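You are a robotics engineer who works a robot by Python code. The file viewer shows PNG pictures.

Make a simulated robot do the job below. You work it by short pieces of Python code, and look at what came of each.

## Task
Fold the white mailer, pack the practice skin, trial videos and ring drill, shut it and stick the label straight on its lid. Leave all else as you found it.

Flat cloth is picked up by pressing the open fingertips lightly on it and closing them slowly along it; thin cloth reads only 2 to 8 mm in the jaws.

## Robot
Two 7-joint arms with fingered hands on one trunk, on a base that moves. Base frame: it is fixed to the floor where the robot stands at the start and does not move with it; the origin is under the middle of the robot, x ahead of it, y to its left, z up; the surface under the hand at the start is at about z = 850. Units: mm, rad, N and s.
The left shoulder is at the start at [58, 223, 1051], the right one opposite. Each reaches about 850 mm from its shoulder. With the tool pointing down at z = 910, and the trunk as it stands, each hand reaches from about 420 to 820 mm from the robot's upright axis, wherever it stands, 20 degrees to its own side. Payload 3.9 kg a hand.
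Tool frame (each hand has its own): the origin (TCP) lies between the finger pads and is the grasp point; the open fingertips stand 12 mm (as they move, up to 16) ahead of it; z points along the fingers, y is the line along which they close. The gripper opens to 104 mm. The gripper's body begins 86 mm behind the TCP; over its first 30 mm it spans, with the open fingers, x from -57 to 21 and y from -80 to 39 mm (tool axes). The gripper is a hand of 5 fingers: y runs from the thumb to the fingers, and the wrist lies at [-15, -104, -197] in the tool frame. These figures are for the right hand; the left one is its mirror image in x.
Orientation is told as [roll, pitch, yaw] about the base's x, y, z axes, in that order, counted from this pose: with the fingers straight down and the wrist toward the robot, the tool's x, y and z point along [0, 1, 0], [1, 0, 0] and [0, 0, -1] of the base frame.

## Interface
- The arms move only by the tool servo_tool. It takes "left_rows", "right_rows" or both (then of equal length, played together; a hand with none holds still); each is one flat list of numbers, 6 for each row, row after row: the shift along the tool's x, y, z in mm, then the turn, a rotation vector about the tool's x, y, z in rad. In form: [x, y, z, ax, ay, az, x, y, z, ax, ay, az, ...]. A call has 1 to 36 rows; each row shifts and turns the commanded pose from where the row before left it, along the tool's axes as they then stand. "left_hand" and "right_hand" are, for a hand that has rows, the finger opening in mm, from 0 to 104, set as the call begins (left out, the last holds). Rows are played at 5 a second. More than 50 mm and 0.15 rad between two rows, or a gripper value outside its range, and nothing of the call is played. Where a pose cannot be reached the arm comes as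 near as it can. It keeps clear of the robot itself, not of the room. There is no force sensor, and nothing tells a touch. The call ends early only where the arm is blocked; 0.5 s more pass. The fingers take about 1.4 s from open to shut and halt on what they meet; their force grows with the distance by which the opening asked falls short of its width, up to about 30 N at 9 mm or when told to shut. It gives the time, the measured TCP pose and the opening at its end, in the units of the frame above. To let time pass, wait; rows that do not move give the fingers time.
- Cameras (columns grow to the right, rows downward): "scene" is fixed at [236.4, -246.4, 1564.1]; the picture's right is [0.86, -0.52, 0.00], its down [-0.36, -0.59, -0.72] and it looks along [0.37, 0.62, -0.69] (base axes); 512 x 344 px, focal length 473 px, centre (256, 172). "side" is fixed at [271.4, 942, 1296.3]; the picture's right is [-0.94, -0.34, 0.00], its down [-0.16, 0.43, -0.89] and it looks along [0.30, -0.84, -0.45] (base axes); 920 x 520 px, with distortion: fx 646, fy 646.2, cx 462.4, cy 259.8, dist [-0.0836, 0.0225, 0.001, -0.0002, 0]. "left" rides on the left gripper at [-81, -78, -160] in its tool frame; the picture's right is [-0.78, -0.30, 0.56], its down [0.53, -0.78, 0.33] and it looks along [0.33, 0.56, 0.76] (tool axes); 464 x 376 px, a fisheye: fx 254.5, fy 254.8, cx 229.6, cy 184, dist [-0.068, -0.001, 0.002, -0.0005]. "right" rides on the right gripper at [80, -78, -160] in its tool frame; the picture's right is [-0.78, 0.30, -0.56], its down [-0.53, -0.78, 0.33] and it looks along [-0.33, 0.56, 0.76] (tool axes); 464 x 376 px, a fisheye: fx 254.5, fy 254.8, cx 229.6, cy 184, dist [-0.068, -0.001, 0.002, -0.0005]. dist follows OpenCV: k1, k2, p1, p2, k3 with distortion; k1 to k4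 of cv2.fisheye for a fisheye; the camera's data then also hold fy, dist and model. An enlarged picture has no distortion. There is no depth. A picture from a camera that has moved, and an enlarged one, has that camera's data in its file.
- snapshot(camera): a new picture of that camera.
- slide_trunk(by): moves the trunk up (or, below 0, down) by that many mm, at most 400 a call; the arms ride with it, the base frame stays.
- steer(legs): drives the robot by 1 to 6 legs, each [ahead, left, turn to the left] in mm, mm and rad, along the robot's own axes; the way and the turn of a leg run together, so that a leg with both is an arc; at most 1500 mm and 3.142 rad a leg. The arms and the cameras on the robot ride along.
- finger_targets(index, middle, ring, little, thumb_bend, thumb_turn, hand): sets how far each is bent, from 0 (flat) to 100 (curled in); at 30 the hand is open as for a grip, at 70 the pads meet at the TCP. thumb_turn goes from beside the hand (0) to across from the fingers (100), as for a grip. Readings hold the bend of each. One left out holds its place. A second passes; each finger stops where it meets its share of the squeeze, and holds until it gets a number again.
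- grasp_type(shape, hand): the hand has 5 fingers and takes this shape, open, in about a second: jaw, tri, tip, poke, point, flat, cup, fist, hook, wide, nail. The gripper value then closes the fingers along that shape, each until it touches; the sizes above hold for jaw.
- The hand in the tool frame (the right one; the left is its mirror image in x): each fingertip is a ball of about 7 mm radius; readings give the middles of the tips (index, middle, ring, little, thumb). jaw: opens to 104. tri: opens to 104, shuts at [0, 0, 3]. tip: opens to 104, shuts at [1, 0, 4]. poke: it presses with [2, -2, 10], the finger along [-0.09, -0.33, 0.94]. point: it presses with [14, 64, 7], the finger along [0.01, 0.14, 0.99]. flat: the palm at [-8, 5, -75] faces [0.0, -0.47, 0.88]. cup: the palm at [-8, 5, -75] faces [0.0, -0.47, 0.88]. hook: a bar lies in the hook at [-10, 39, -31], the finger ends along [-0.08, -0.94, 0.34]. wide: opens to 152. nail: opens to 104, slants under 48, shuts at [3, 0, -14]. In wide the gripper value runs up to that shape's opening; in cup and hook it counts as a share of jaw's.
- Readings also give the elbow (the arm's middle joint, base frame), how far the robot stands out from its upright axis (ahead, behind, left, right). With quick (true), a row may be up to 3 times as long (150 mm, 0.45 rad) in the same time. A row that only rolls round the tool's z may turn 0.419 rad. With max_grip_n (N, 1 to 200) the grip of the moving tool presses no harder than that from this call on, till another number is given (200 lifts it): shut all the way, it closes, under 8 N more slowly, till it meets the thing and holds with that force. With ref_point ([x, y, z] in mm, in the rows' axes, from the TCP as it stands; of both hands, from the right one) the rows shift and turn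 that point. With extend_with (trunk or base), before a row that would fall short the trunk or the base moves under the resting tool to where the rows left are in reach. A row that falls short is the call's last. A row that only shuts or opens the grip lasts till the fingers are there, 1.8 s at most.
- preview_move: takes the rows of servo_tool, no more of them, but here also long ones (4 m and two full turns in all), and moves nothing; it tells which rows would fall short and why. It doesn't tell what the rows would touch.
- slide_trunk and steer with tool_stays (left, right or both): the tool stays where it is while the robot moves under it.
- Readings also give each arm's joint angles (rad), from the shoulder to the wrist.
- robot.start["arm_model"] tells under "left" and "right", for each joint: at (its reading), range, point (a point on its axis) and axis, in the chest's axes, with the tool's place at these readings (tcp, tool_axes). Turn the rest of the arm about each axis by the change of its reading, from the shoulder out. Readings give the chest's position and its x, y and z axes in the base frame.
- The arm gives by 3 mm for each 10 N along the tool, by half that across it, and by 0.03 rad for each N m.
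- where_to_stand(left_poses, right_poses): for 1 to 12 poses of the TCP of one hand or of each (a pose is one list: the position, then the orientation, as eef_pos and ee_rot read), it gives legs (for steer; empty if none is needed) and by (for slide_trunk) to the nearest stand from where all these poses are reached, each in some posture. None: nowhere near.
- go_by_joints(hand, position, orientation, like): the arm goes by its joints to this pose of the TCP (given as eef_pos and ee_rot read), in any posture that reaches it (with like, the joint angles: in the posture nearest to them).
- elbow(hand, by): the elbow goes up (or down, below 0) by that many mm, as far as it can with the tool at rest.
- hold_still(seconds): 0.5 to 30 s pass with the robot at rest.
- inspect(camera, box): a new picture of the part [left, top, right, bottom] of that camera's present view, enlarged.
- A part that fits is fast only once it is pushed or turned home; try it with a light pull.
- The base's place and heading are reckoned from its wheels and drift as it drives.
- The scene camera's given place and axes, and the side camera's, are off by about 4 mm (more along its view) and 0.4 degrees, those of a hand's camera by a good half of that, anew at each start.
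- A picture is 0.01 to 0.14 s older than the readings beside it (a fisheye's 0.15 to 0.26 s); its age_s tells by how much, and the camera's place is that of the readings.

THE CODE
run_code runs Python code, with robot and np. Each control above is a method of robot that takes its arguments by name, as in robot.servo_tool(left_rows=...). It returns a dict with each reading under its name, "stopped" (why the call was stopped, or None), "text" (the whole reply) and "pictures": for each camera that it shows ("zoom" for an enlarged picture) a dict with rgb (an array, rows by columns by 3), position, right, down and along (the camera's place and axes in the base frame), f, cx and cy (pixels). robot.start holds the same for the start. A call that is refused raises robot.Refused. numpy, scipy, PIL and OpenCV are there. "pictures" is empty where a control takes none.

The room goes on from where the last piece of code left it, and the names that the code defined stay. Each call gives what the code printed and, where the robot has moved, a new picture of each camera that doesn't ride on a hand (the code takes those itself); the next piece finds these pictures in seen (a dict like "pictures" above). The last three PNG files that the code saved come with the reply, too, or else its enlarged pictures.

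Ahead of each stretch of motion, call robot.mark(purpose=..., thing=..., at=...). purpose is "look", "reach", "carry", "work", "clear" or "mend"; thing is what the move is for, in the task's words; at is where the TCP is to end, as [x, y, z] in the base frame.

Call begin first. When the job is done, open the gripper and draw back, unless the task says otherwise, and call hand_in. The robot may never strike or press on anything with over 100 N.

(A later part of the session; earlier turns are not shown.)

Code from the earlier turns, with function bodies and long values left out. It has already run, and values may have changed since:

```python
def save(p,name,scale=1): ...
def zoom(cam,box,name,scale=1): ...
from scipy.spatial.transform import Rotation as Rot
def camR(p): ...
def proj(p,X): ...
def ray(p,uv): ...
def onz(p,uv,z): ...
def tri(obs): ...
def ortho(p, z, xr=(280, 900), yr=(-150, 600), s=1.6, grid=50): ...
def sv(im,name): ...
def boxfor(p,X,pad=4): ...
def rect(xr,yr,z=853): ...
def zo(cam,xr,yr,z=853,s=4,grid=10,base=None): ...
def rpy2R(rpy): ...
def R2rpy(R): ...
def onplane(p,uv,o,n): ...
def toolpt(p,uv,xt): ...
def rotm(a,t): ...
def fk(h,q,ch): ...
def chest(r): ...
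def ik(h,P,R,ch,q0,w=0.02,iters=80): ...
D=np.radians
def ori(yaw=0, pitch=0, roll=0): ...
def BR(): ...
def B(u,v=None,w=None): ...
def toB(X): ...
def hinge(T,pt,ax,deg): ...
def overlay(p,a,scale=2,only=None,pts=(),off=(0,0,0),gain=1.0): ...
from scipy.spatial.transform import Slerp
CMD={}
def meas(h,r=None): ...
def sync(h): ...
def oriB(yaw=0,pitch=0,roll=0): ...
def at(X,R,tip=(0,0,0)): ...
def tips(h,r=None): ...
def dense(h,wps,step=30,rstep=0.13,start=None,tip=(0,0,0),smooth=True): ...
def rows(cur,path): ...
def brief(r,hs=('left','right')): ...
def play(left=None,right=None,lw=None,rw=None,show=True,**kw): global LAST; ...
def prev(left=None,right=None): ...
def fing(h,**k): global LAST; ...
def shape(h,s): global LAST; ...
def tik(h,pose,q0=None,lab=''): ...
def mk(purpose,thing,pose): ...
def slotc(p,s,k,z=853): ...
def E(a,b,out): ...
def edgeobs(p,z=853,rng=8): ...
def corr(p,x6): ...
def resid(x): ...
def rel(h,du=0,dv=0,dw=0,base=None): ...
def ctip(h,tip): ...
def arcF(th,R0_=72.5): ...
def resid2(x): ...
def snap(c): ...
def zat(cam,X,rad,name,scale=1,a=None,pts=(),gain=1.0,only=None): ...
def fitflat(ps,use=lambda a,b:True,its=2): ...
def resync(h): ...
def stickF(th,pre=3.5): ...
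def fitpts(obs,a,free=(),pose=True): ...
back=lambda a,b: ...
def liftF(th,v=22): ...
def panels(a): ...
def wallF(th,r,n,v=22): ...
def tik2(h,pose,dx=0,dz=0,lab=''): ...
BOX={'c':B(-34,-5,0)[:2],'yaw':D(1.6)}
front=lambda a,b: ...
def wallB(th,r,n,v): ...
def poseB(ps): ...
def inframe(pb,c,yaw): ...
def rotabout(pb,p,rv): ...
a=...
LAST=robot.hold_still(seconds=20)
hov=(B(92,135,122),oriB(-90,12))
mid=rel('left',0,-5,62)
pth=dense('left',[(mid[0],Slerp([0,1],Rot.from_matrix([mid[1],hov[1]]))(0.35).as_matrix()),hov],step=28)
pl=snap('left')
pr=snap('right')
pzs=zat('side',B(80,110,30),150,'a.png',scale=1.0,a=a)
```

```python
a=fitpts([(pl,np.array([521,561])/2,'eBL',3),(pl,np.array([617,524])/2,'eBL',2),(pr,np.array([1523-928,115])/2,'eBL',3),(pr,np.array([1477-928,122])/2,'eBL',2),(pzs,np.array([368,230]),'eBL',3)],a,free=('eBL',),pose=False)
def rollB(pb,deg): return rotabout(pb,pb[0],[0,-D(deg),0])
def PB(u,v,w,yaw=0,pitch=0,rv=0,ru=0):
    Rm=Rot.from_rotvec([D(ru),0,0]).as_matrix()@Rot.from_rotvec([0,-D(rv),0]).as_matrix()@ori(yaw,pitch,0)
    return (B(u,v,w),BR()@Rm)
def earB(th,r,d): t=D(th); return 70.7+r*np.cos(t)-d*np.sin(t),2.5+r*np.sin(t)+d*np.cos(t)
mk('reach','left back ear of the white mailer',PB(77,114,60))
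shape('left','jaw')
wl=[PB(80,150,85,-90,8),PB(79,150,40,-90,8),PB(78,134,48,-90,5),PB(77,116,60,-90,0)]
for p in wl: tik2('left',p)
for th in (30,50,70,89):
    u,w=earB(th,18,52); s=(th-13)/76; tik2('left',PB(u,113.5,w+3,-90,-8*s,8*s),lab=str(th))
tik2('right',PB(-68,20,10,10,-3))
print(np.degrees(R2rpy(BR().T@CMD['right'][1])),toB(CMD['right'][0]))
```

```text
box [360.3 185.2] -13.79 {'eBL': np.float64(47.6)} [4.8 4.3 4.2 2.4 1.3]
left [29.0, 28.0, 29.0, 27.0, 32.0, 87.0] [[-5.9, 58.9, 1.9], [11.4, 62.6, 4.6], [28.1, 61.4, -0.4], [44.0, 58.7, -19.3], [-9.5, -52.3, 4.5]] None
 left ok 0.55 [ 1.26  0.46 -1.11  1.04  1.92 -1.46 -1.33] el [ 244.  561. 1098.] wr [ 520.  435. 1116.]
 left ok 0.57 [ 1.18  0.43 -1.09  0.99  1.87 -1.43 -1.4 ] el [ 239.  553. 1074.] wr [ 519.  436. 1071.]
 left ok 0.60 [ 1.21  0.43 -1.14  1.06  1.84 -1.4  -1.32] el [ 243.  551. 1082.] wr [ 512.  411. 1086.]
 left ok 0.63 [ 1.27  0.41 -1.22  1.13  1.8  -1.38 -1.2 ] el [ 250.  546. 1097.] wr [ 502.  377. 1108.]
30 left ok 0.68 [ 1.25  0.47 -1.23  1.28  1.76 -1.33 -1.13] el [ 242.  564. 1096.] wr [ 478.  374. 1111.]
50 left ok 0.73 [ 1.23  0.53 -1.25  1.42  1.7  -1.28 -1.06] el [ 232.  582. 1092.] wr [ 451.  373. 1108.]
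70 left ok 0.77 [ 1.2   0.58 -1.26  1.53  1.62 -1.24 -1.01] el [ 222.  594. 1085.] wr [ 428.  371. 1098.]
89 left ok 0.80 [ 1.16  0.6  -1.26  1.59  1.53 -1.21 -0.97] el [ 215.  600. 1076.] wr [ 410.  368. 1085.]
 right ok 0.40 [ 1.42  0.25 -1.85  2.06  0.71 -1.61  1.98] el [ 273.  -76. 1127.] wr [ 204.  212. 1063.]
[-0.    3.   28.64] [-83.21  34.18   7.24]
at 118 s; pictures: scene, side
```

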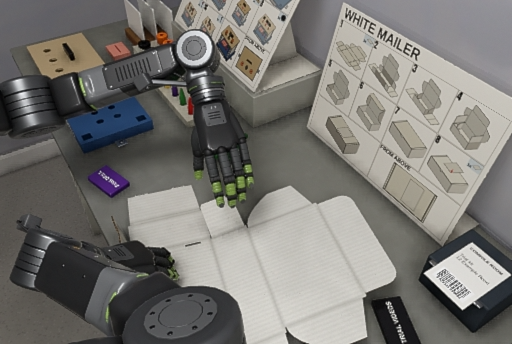

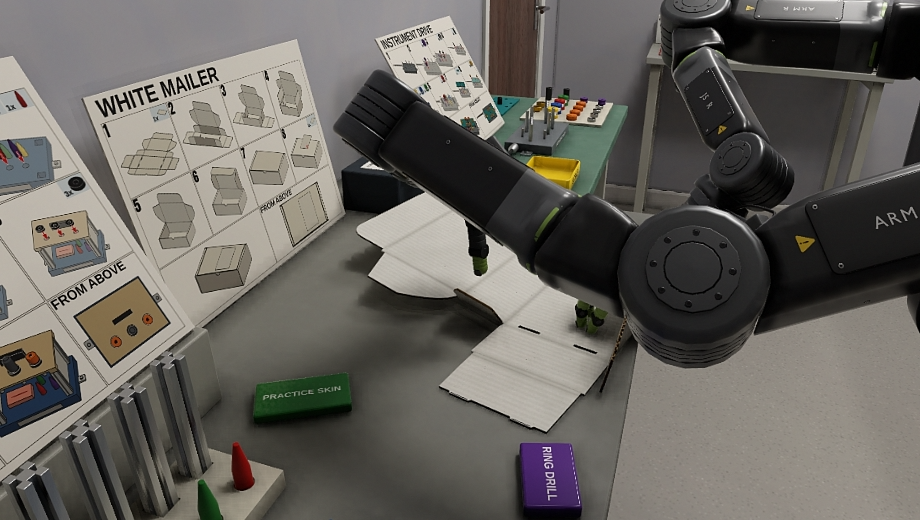

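```python
pL=dense('left',[PB(80,150,80,-90,8),PB(79,149,42,-90,8,),(*PB(78,133,49,-90,5),14),(*PB(77,115,60,-90,0),14)],step=24)
pR=dense('right',[PB(-80,32,15,26,-3),PB(-70,18,15,10,-3),PB(-70,18,7.5,10,-3)],step=8)
print(len(pL),len(pR))
r=play(pL,pR,lw=50)
pl=snap('left'); pr=snap('right')
a['eBL']=68
sv(np.hstack([overlay(pl,a,2),overlay(pr,a,2)]),'c.png')
pzs=zat('side',B(80,110,40),100,'a.png',scale=1.0,a=a)
for h in ('left','right'): print(h, toB(tips(h)).round(1))
```

```text
8 6
t 120.1 stopped None
  left box [ 78.4 113.   60.8] rpy [   0.1    0.  -103.3] meas-cmd [ 1.4 -2.   0.8] [-0.  -0.1  0.5] w 49.7 bend [51.0, 51.0, 51.0, 51.0, 50.0, 100.0] q [ 1.12  0.33 -0.89  1.13  1.53 -1.55 -1.17]
  right box [-68.6  20.5  16.4] rpy [ 0.4  0.2 -3.2] meas-cmd [1.4 2.5 8.9] [ 0.2 -2.8  0.6] w 56.1 bend [30.0, 30.0, 30.0, 30.0, 68.0, 100.0] q [ 1.56  0.2  -1.98  2.09  0.74 -1.54  2.12]
left [[ 72.9  81.3  57.1]
 [ 88.8  81.2  57.2]
 [106.4  80.6  61.7]
 [120.5  77.7  72.6]
 [ 78.3 146.3  59. ]]
right [[-13.   38.1  12.7]
 [ -9.6  27.5  10.4]
 [ -4.5   4.5  14.7]
 [ -4.9 -11.6  34.9]
 [-79.8  19.7  13.3]]
at 120 s; pictures: scene, side, c.png, a.png
```

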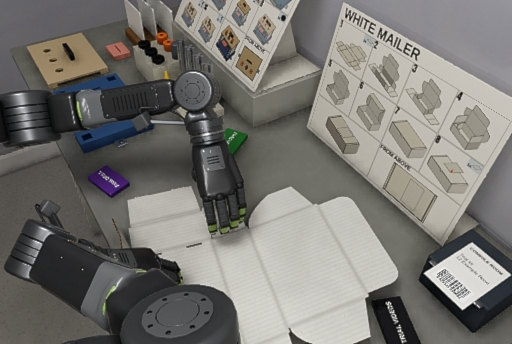

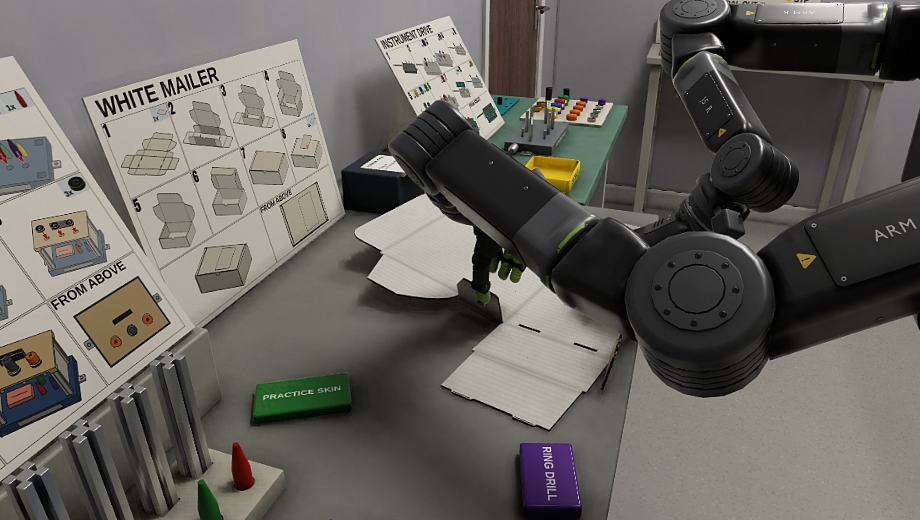

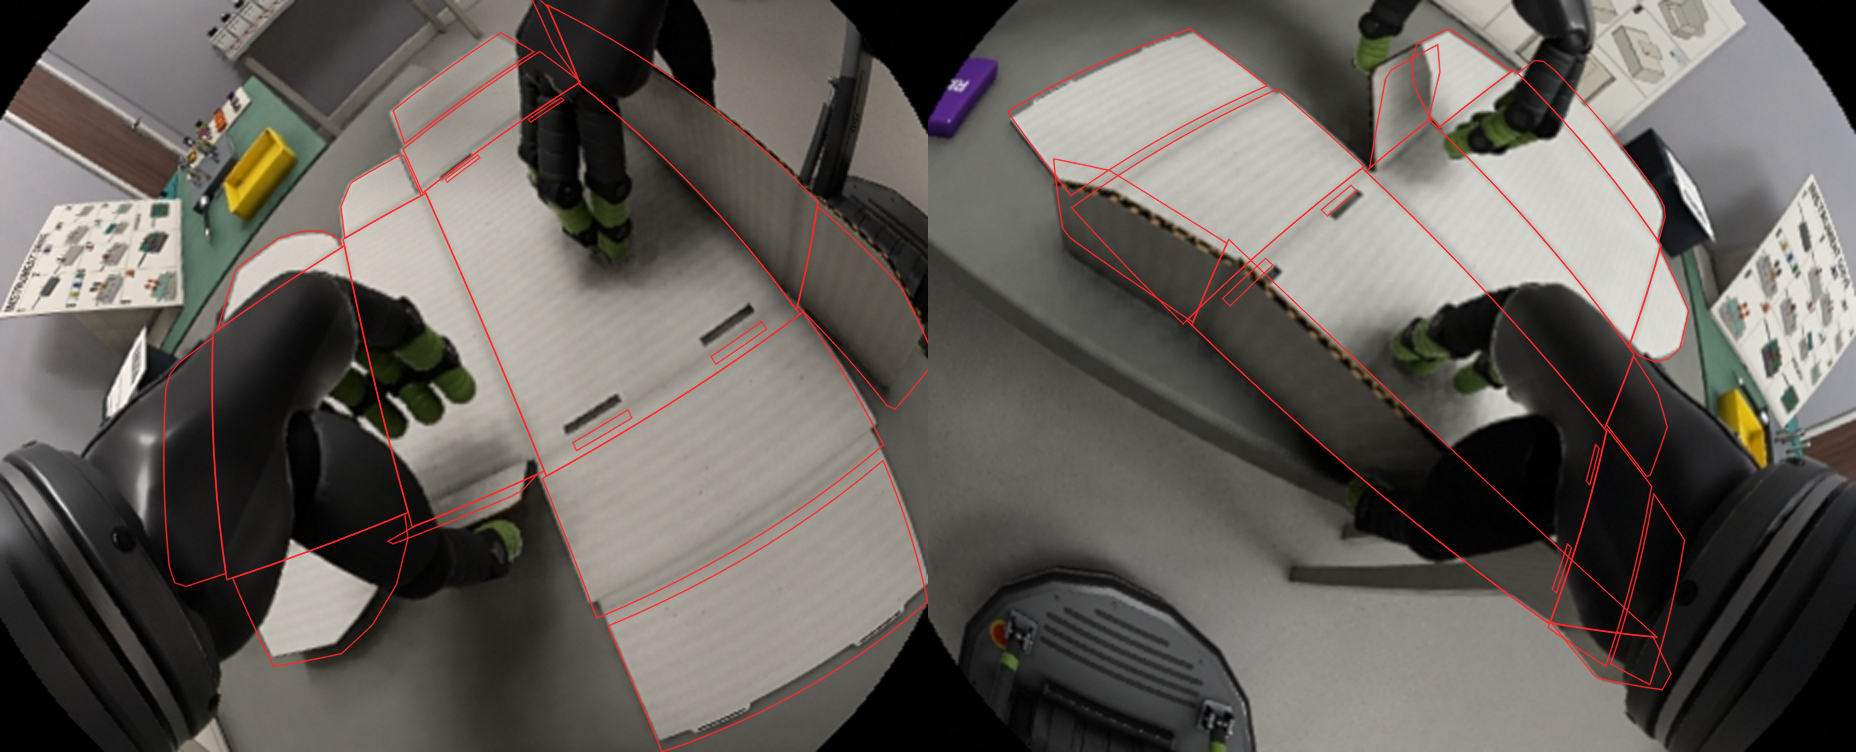

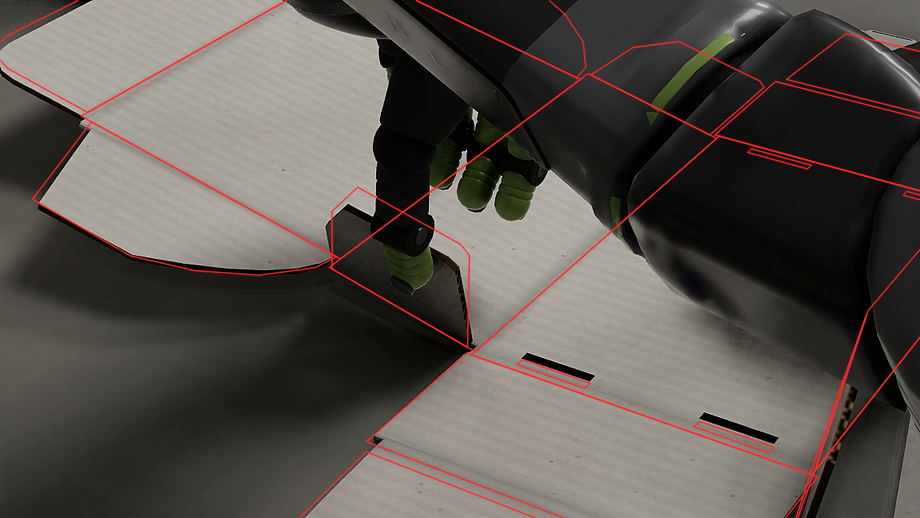

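```python
mk('reach','left back ear of the white mailer',CMD['left'])
fing('left',index=85,middle=85,thumb_bend=85)
pl=snap('left'); pr=snap('right')
pzs=zat('side',B(40,130,20),150,None)
sv(np.hstack([overlay(pl,None,2),overlay(pr,None,2)]),'c.png'); sv(overlay(pzs,None,1.3),'a.png')
print(toB(tips('left')).round(1))
```

```text
left [66.0, 67.0, 51.0, 51.0, 67.0, 100.0] [[-7.5, 14.4, 1.5], [11.4, 14.5, -0.6], [27.7, 32.7, -0.9], [41.8, 35.7, -11.8], [-2.8, 2.7, -3.4]] None
[[ 70.7 100.7  58. ]
 [ 89.7 100.7  60. ]
 [106.   82.6  60.4]
 [120.2  79.7  71.3]
 [ 75.4 112.5  62.8]]
at 121 s; pictures: scene, side, c.png, a.png
```

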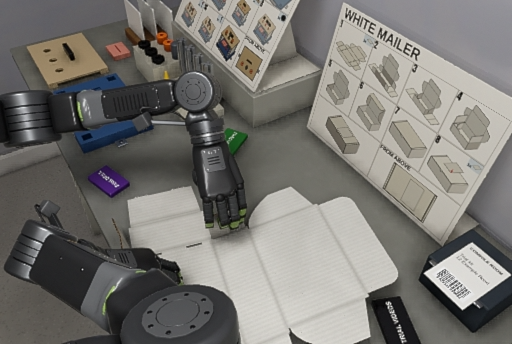

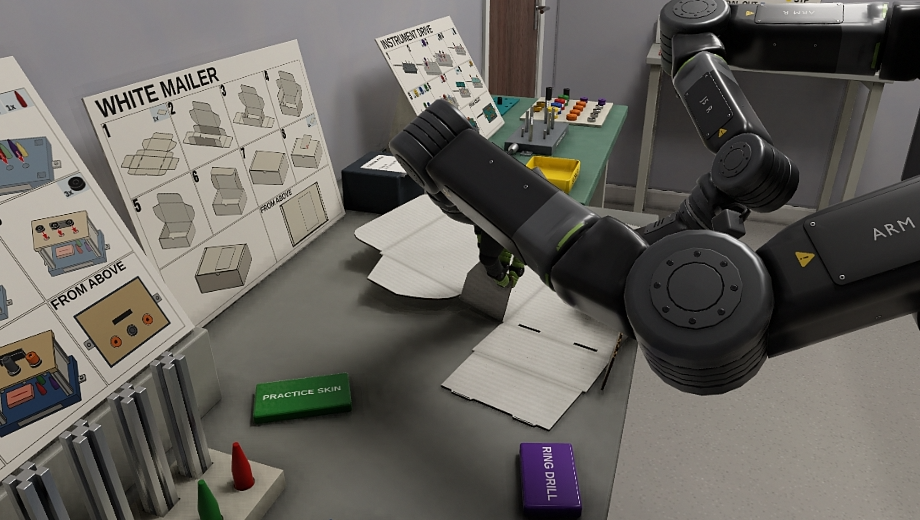

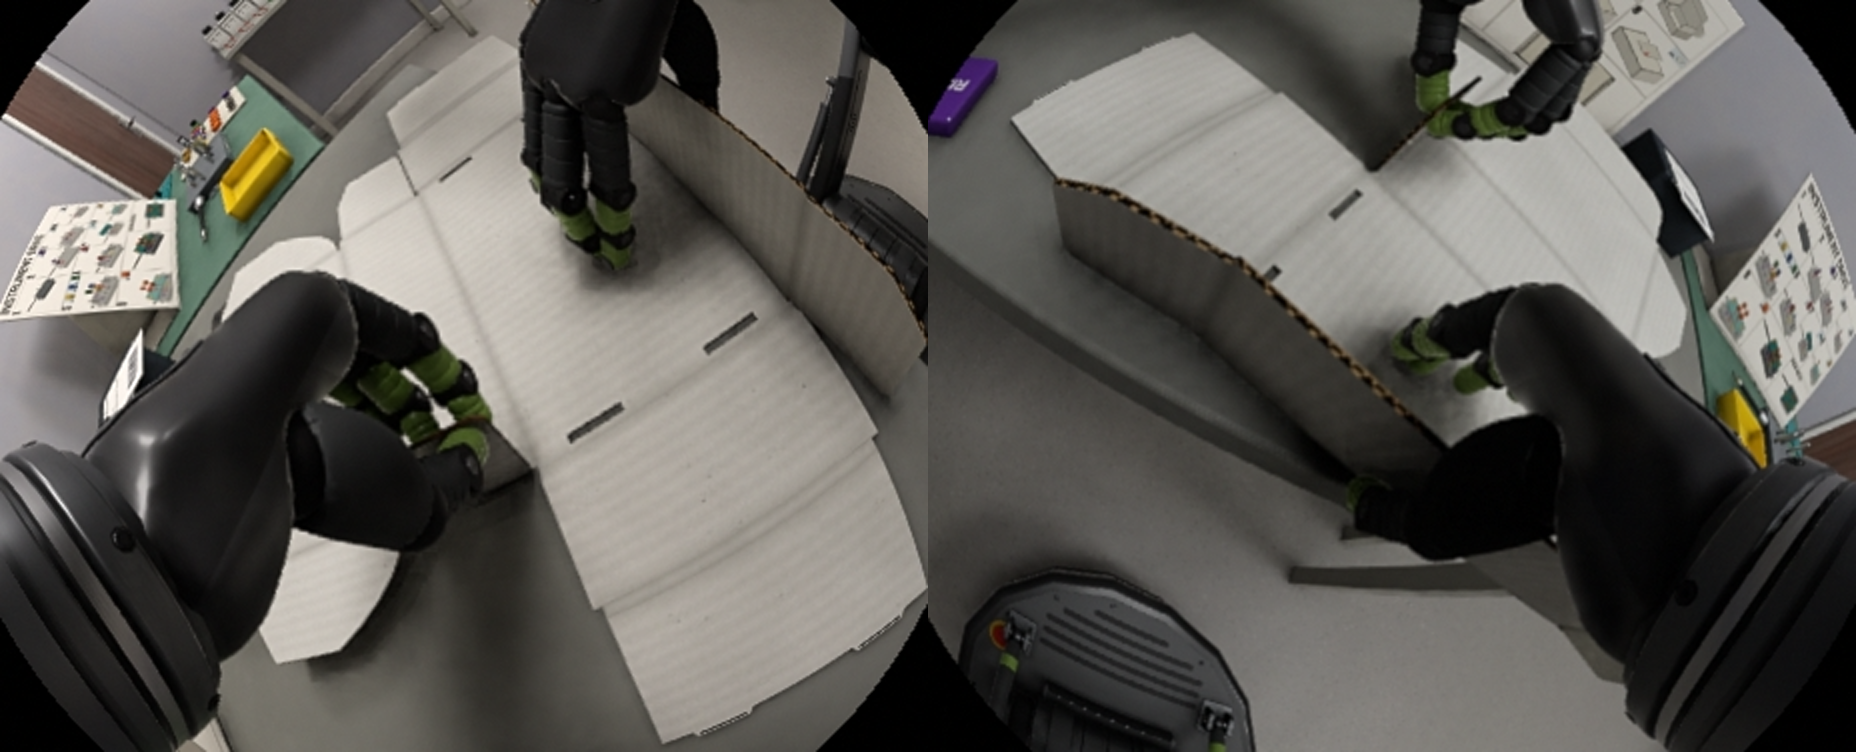

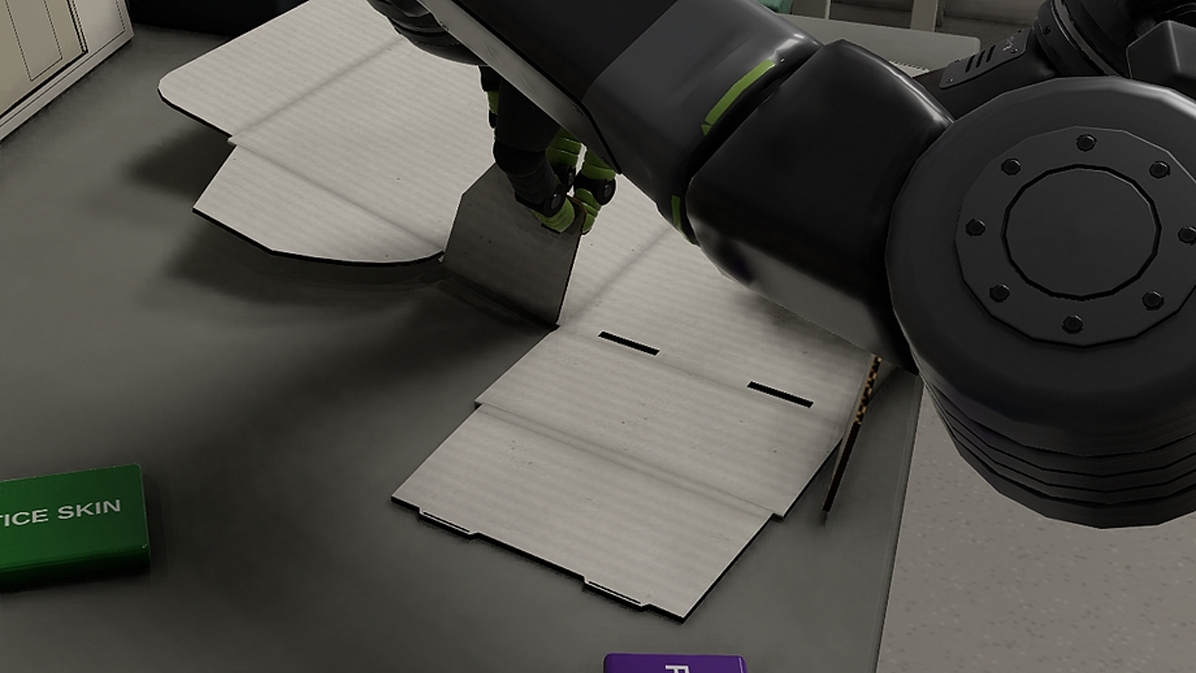

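```python
S_=lambda u,s=1:(u,109*s,2.5)
obs=[(pl,np.array([569,439])/2,None,S_(53)),(pl,np.array([622,406])/2,None,S_(23)),(pl,np.array([706,350])/2,None,S_(-23)),(pl,np.array([755,316])/2,None,S_(-53)),(pl,np.array([441,181])/2,None,S_(53,-1)),(pl,np.array([471,158])/2,None,S_(23,-1)),
(pr,np.array([1360-928,192])/2,None,S_(53)),(pr,np.array([1332-928,217])/2,None,S_(23)),
(pzs,np.array([600,334])/1.3,None,S_(53)),(pzs,np.array([658,352])/1.3,None,S_(23)),(pzs,np.array([749,384])/1.3,None,S_(-23)),(pzs,np.array([812,404])/1.3,None,S_(-53))]
a=fitpts(obs,a)
T_=toB(tips('left')); print(T_.round(1), toB(tips('right')).round(1))
Pp=(T_[4]*2+T_[0]*1.3+T_[1]*.7)/4; print('pinch',Pp.round(1))
Lb=poseB(CMD['left']); Xc=np.array([70.7,0,2.5])
pL=[]; n_=16
for i in range(1,n_+1):
    s=i/n_; s=0.6*s+0.4*s*s*(3-2*s); ang=D(74)*s
    X=Xc+Rot.from_rotvec([0,-ang,0]).as_matrix()@(Pp-Xc)
    l=rotabout(Lb,Pp,[0,-D(10)*s,0]); l=rotabout(l,Pp,[D(7)*s,0,0]); l=(l[0]+X-Pp,l[1])
    pL.append(inframe(l,BOX['c'],BOX['yaw']))
ft=np.array(LAST['left_fingertips']); print((l[0]+ft@l[1].T).round(1))
prev(left=pL)
```

```text
box [360.  180.5] -13.4 {} [1.4 0.4 0.9 0.3 1.7 1.2 0.7 1.1 0.4 1.2 1.  1.6]
[[ 70.7 104.9  58. ]
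 [ 89.6 104.8  60. ]
 [105.8  86.5  60.4]
 [120.   83.5  71.3]
 [ 75.4 116.6  62.8]] [[-13.3  42.8  12.8]
 [-10.   32.2  10.5]
 [ -5.1   9.1  14.9]
 [ -5.7  -7.   35.1]
 [-80.3  24.9  13.3]]
pinch [ 76.4 110.7  60.8]
[[  9.8 105.2  19.9]
 [ 28.1 104.4  25.2]
 [ 44.   85.8  26. ]
 [ 55.9  81.1  38.7]
 [ 13.7 116.1  26.9]]
every row is in reach
left fingertips at the last pose, as now bent (base frame): [[395.0, 279.0, 869.0], [413.0, 274.0, 875.0], [424.0, 253.0, 875.0], [435.0, 246.0, 889.0], [401.0, 289.0, 878.0]]
at 121 s; pictures: scene, side
```

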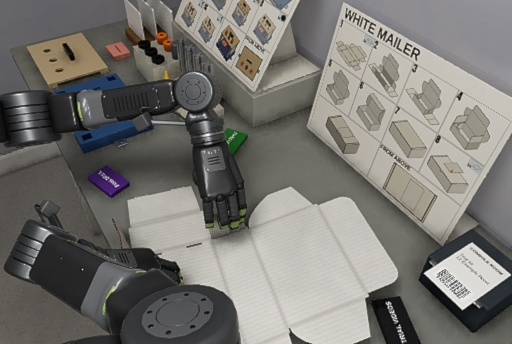

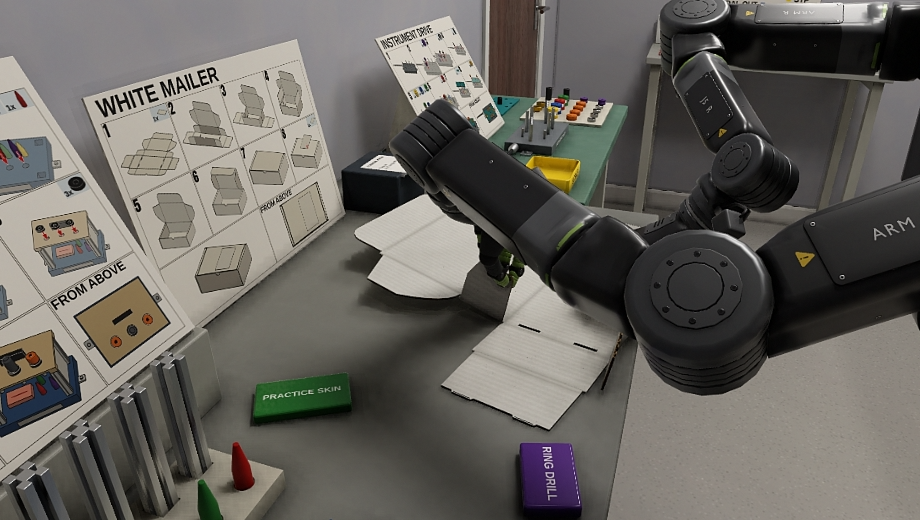

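```python
pL2=[(p[0]+BR()@np.array([2.0*(i+1)/n_,0,0]),p[1]) for i,p in enumerate(pL)]
mk('work','back wall of the white mailer',pL2[-1])
r=play(left=pL2); brief(r)
pl=snap('left'); pr=snap('right')
a.update(B=86,eBL=92,lid=0)
sv(np.hstack([overlay(pl,a,2),overlay(pr,a,2)]),'c.png')
pzc=zat('scene',B(30,20,60),260,'b.png',scale=1.5,a=a)
for h in ('left','right'): print(h, toB(tips(h)).round(1))
```

```text
t 125.0 stopped None
  left box [ 20.8 115.5  31.8] rpy [  10.9    6.3 -103.3] meas-cmd [ 1.8 -3.7  7.4] [-1.  -0.7  0.4] w 0.0 bend [64.0, 69.0, 51.0, 51.0, 68.0, 100.0] q [ 0.93  0.52 -0.92  1.62  1.35 -1.39 -1.02]
t 125.0 stopped None
  left box [ 20.8 115.5  31.8] rpy [  10.9    6.3 -103.3] meas-cmd [ 1.8 -3.7  7.4] [-1.  -0.7  0.4] w 0.0 bend [64.0, 69.0, 51.0, 51.0, 68.0, 100.0] q [ 0.93  0.52 -0.92  1.62  1.35 -1.39 -1.02]
  right box [-69.6  25.4  16.5] rpy [ 0.3  0.  -3.1] meas-cmd [1.  2.2 9. ] [ 0.2 -3.   0.7] w 56.1 bend [30.0, 30.0, 30.0, 30.0, 68.0, 100.0] q [ 1.56  0.2  -1.98  2.09  0.74 -1.54  2.12]
left [[ 13.9  98.9  25.1]
 [ 31.  101.2  34.4]
 [ 47.9  82.4  34.3]
 [ 59.7  77.9  47.2]
 [ 16.  110.   35.2]]
right [[-13.9  42.6  12.9]
 [-10.6  32.1  10.7]
 [ -5.6   9.   15. ]
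 [ -6.2  -7.1  35.2]
 [-82.4  24.   12.9]]
at 125 s; pictures: scene, side, c.png, b.png
```

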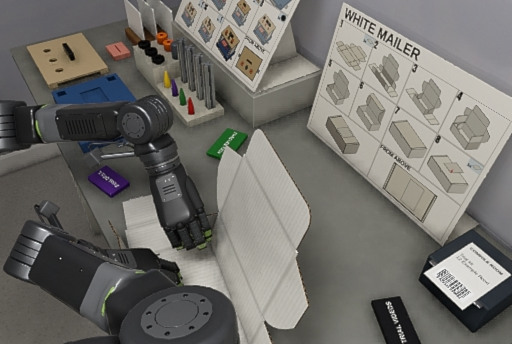

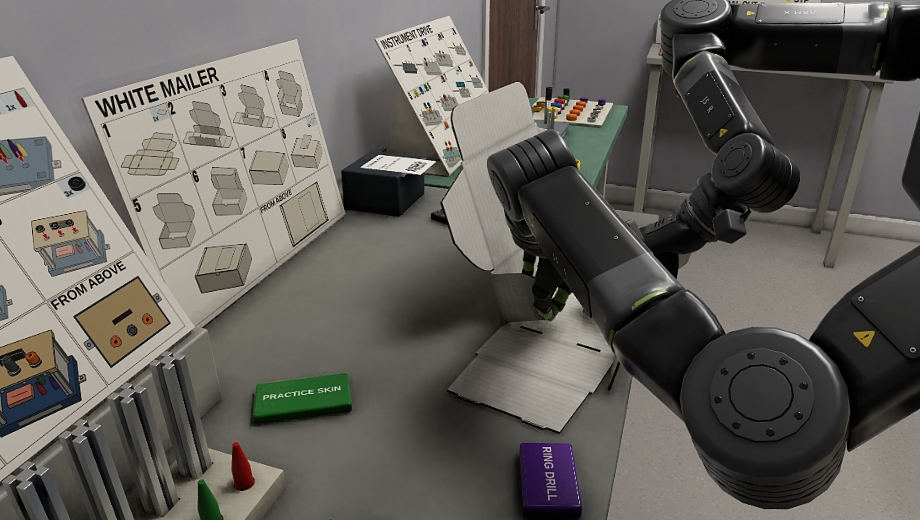

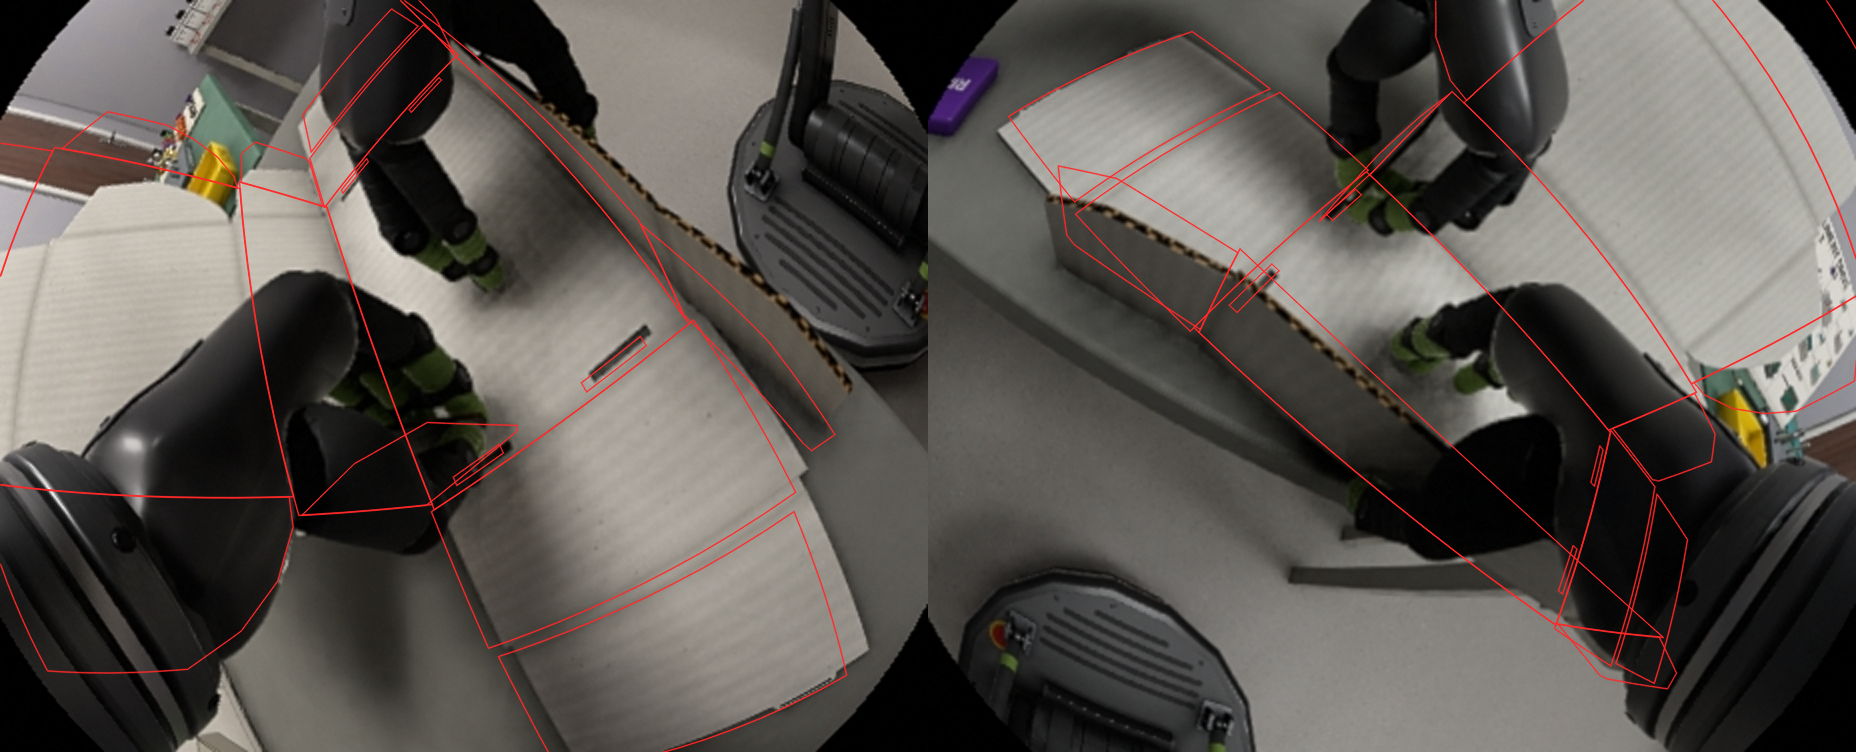

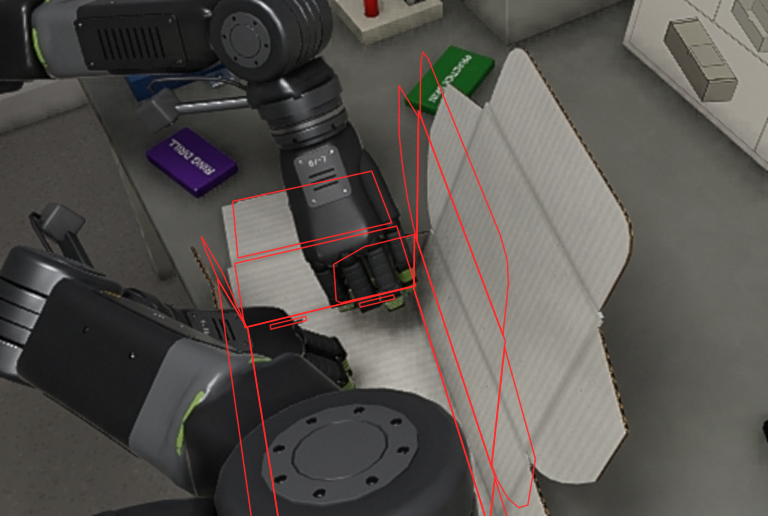

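```python
pzs=zat('side',B(40,110,50),90,'a.png',scale=1.2,gain=1.4)
pzr=zat('right',B(40,110,40),70,'b.png',scale=1.6,gain=1.4)
pzl=zat('left',B(20,110,20),70,'c.png',scale=1.4,gain=1.4)
LAST=robot.hold_still(seconds=1.5); brief(LAST); print(toB(tips('left')).round(1))
```

```text
t 126.5 stopped None
  left box [ 20.7 115.5  31.6] rpy [  10.8    6.2 -103.4] meas-cmd [ 1.7 -3.7  7.2] [-1.  -0.7  0.3] w 0.0 bend [64.0, 69.0, 51.0, 51.0, 68.0, 100.0] q [ 0.93  0.52 -0.92  1.62  1.35 -1.39 -1.03]
  right box [-69.6  25.4  16.5] rpy [ 0.3  0.  -3.1] meas-cmd [1.  2.2 9. ] [ 0.2 -3.   0.7] w 56.1 bend [30.0, 30.0, 30.0, 30.0, 68.0, 100.0] q [ 1.56  0.2  -1.98  2.09  0.74 -1.54  2.12]
[[ 13.8  98.9  25. ]
 [ 30.8 101.2  34.2]
 [ 47.8  82.3  34.1]
 [ 59.6  77.9  47. ]
 [ 15.  109.6  33.8]]
at 126 s; pictures: scene, side, a.png, b.png, c.png
```

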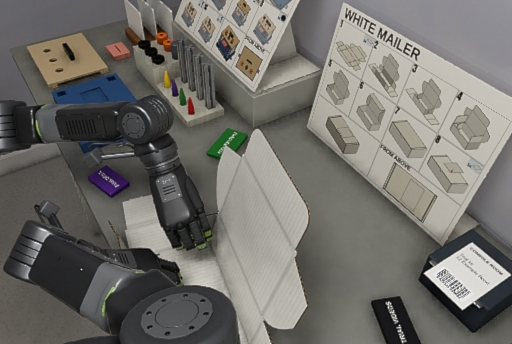

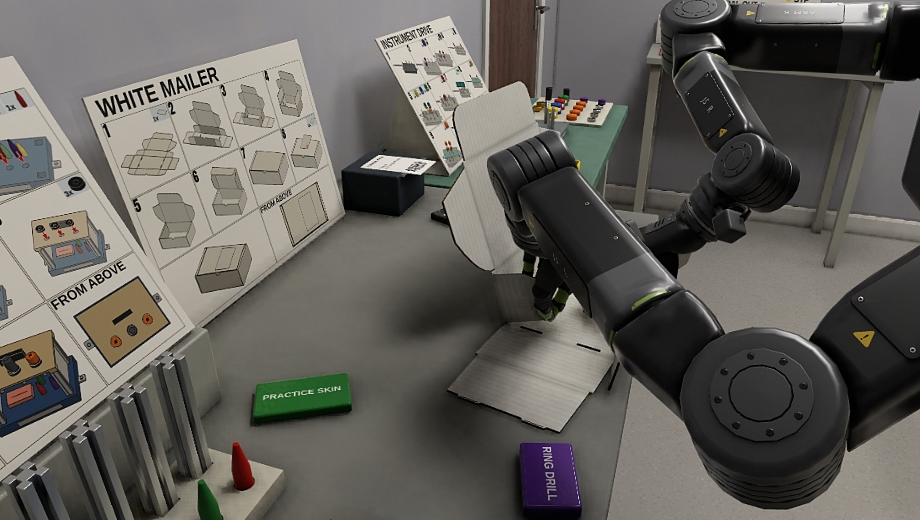

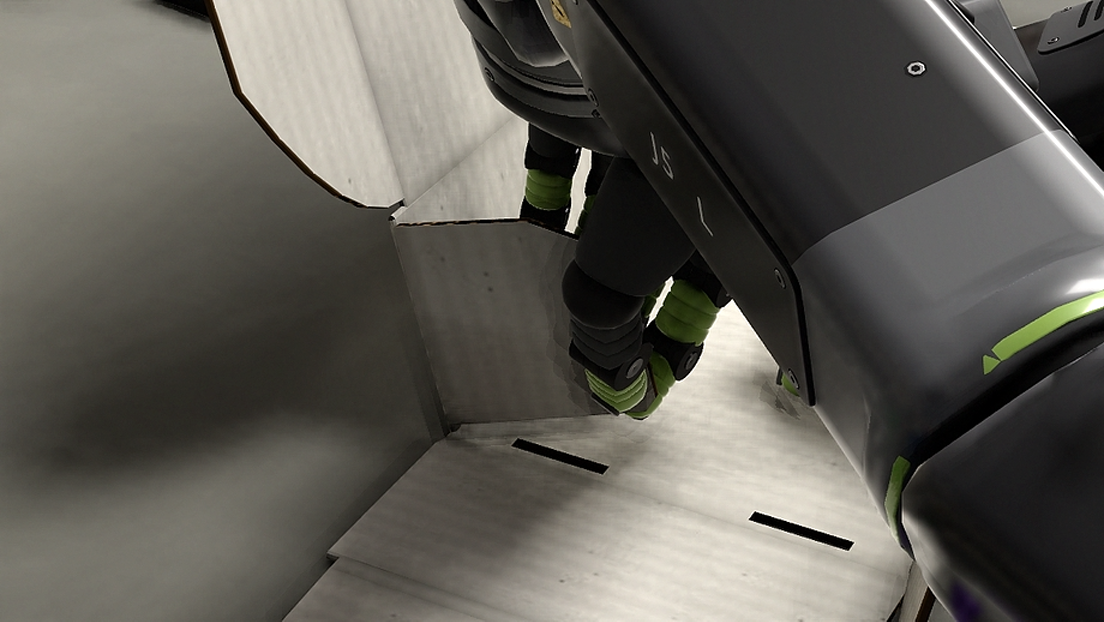

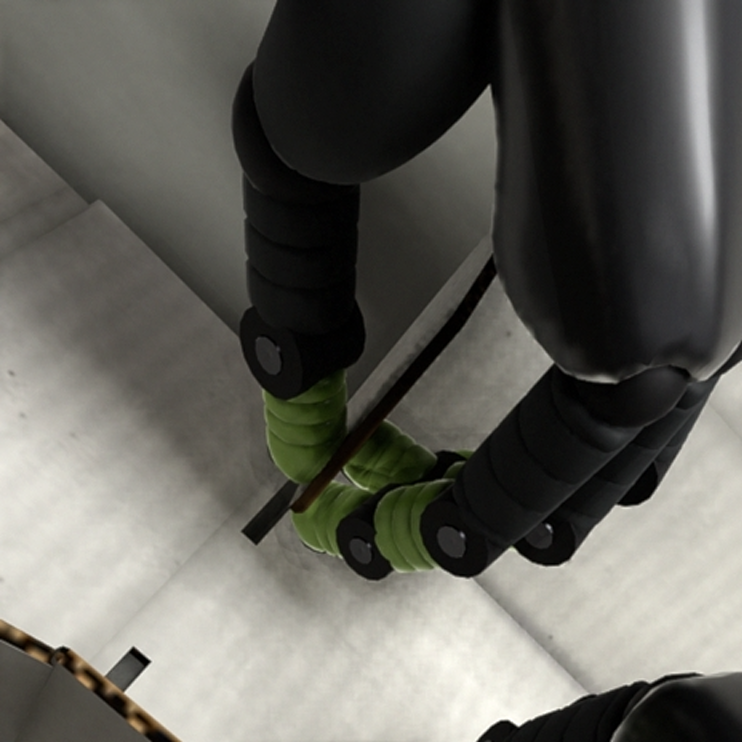

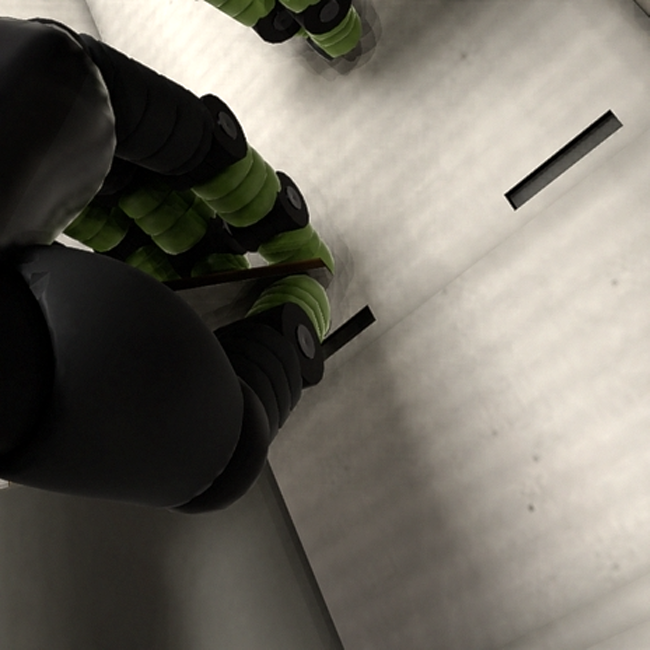

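```python
obs=[(pzs,np.array([514,442])/1.2,None,S_(53)),(pzs,np.array([607,469])/1.2,None,S_(23)),(pzs,np.array([751,516])/1.2,None,S_(-23)),(pzs,np.array([852,545])/1.2,None,S_(-53)),
(pzl,np.array([510,201])/1.4,None,S_(-23)),(pzl,np.array([617,117])/1.4,None,S_(-53)),(pzl,np.array([371,313])/1.4,None,S_(23)),(pzr,np.array([249,538])/1.6,None,S_(23)),(pzr,np.array([143,653])/1.6,None,S_(-23)),
(pl,np.array([342,199])/2,None,S_(53,-1)),(pl,np.array([866,651])/2,'iL',1)]
a=fitpts(obs,a)
a=fitpts([(pzs,np.array([397,224])/1.2,'eBL',5),(pzs,np.array([523,220])/1.2,'eBL',4),(pzs,np.array([402,203])/1.2,'lid',3),(pzl,np.array([322,263])/1.4,'eBL',3),(pzc,np.array([600,316])/1.5,'lid',1),(pzc,np.array([486,107])/1.5,'lid',2),(pzc,np.array([531,466])/1.5,'lid',0)],a,free=('B','eBL','lid'),pose=False)
for h in ('left','right'): print(h, toB(tips(h)).round(1))
sv(overlay(pzs,a,1.2,pts=tips('left'),gain=1.3),'a.png')
```

```text
box [360.4 179.9] -11.2 {} [0.5 0.6 0.9 1.3 1.3 0.6 1.6 0.9 1.3 2.6 1.9]
box [360.4 179.9] -11.2 {'B': np.float64(77.4), 'eBL': np.float64(85.9), 'lid': np.float64(-10.9)} [ 6.7  7.2  8.8 26.4  3.5  1.7 14.1]
left [[ 17.   98.8  25. ]
 [ 34.1 100.5  34.2]
 [ 50.3  80.9  34.1]
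 [ 62.   76.1  47. ]
 [ 18.6 109.4  33.8]]
right [[-12.9  43.6  12.9]
 [ -9.9  33.   10.7]
 [ -5.8   9.7  15. ]
 [ -7.1  -6.4  35.2]
 [-82.   27.6  12.9]]
at 126 s; pictures: a.png
```

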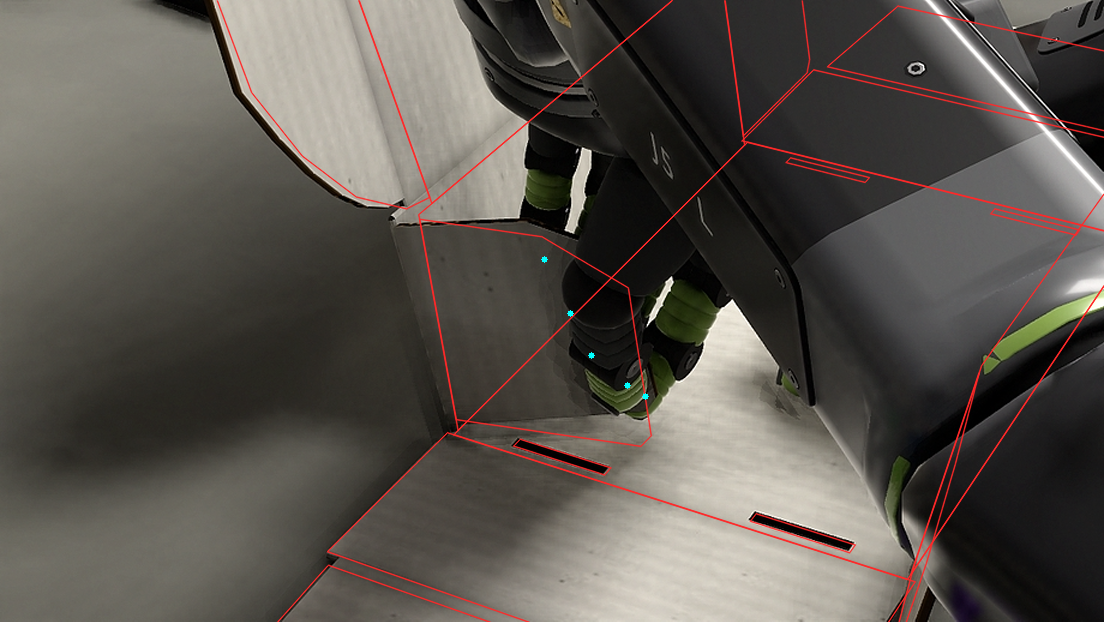

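```python
a=fitpts([(pzs,np.array([397,224])/1.2,'eBL',5),(pzs,np.array([523,220])/1.2,'eBL',4),(pzs,np.array([402,203])/1.2,'lid',3),(pzl,np.array([322,263])/1.4,'eBL',2),(pzc,np.array([600,316])/1.5,'lid',1),(pzc,np.array([486,107])/1.5,'lid',2),(pzc,np.array([531,466])/1.5,'lid',0)],a,free=('B','eBL','lid'),pose=False)
mk('work','back wall of the white mailer',CMD['left'])
fing('left',ring=85,middle=85,index=26)
LAST=robot.hold_still(seconds=0.5); brief(LAST); print(toB(tips('left')).round(1))
pzs=zat('side',B(40,110,50),90,'a.png',scale=1.0,gain=1.4,a=a,only=['B','eBL','lid'])
pzr=zat('right',B(40,110,40),70,'b.png',scale=1.3,gain=1.4)
```

```text
box [360.4 179.9] -11.2 {'B': np.float64(69.8), 'eBL': np.float64(95.1), 'lid': np.float64(0.8)} [1.8 2.9 0.8 1.4 3.  2.3 8.2]
left [32.0, 73.0, 75.0, 51.0, 89.0, 100.0] [[-9.0, 59.5, 2.0], [12.9, 7.4, -6.0], [26.2, -1.3, -11.2], [43.0, 34.2, -11.2], [-7.5, 32.6, -30.9]] None
t 128.2 stopped None
  left box [ 24.1 114.1  26.3] rpy [  10.     6.6 -103.9] meas-cmd [ 1.  -4.8  1.9] [-0.5  0.  -0.2] w 29.4 bend [27.0, 73.0, 77.0, 50.0, 100.0, 87.0] q [ 0.94  0.51 -0.93  1.61  1.35 -1.4  -1.03]
  right box [-69.   30.3  14.5] rpy [ 0.6  0.2 -2.8] meas-cmd [1.2 3.9 7. ] [ 0.5 -2.9  1. ] w 56.5 bend [30.0, 27.0, 30.0, 30.0, 68.0, 100.0] q [ 1.56  0.2  -1.98  2.09  0.73 -1.53  2.11]
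[[ 12.3  50.2  17.7]
 [ 32.  106.7  33.4]
 [ 47.8 117.1  44.4]
 [ 61.4  75.7  40.8]
 [  9.8  77.6  53.7]]
at 128 s; pictures: scene, side, a.png, b.png
```

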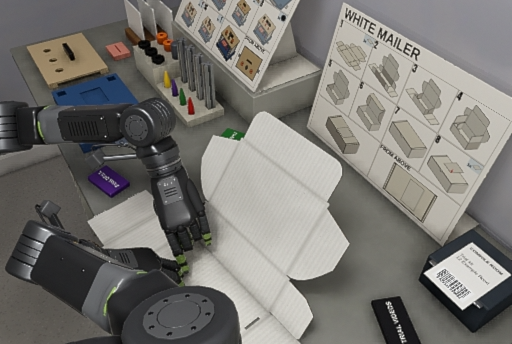

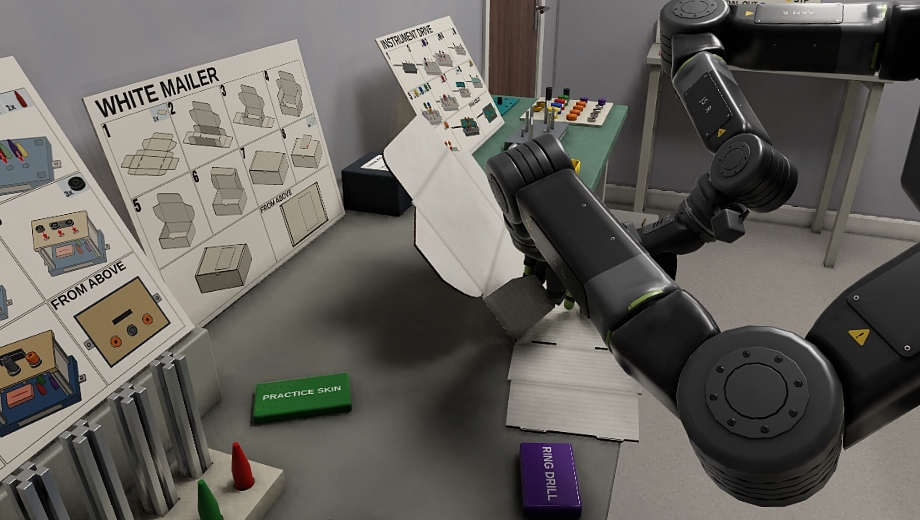

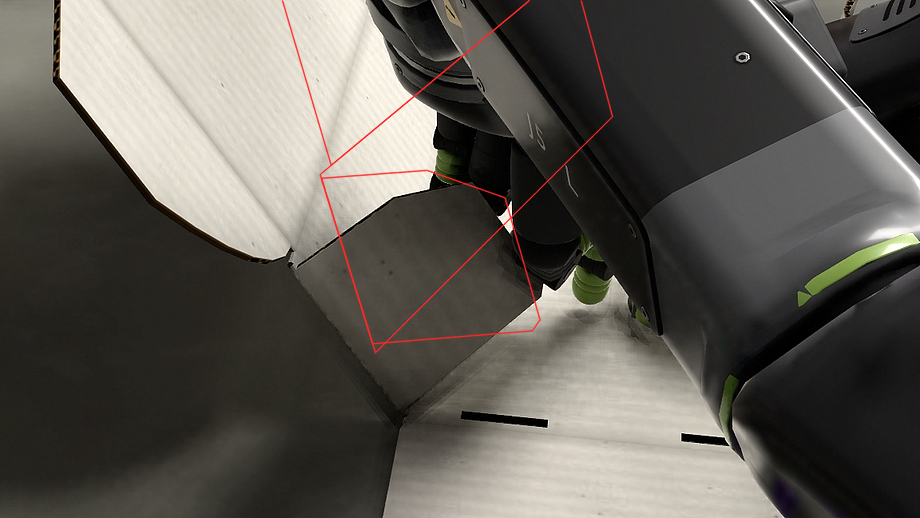

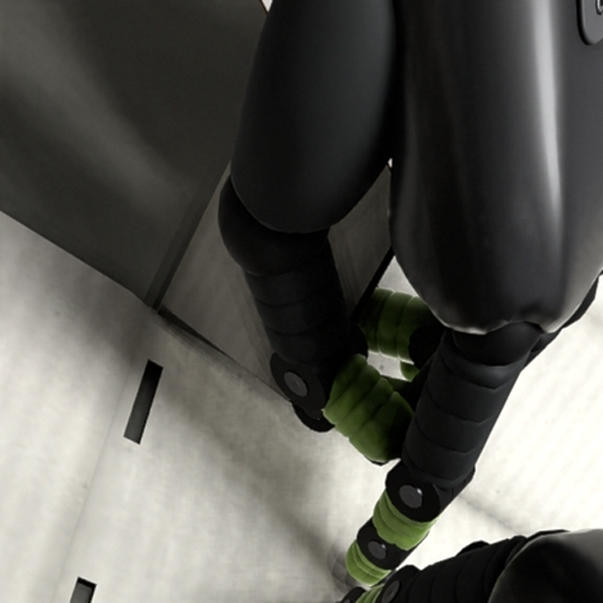

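```python
pl=snap('left'); pr=snap('right')
BOX['yaw']=D(18); BOX['c']=np.array([372.,190.]); a.update(B=45,eBL=110)
pzc=zat('scene',[400,220,870],300,'b.png',scale=1.6,a=None)
pzs=zat('side',[400,280,860],220,'a.png',scale=1.3,a=None)
sv(np.hstack([overlay(pl,None,2),overlay(pr,None,2)]),'c.png')
```

```text
at 128 s; pictures: b.png, a.png, c.png
```

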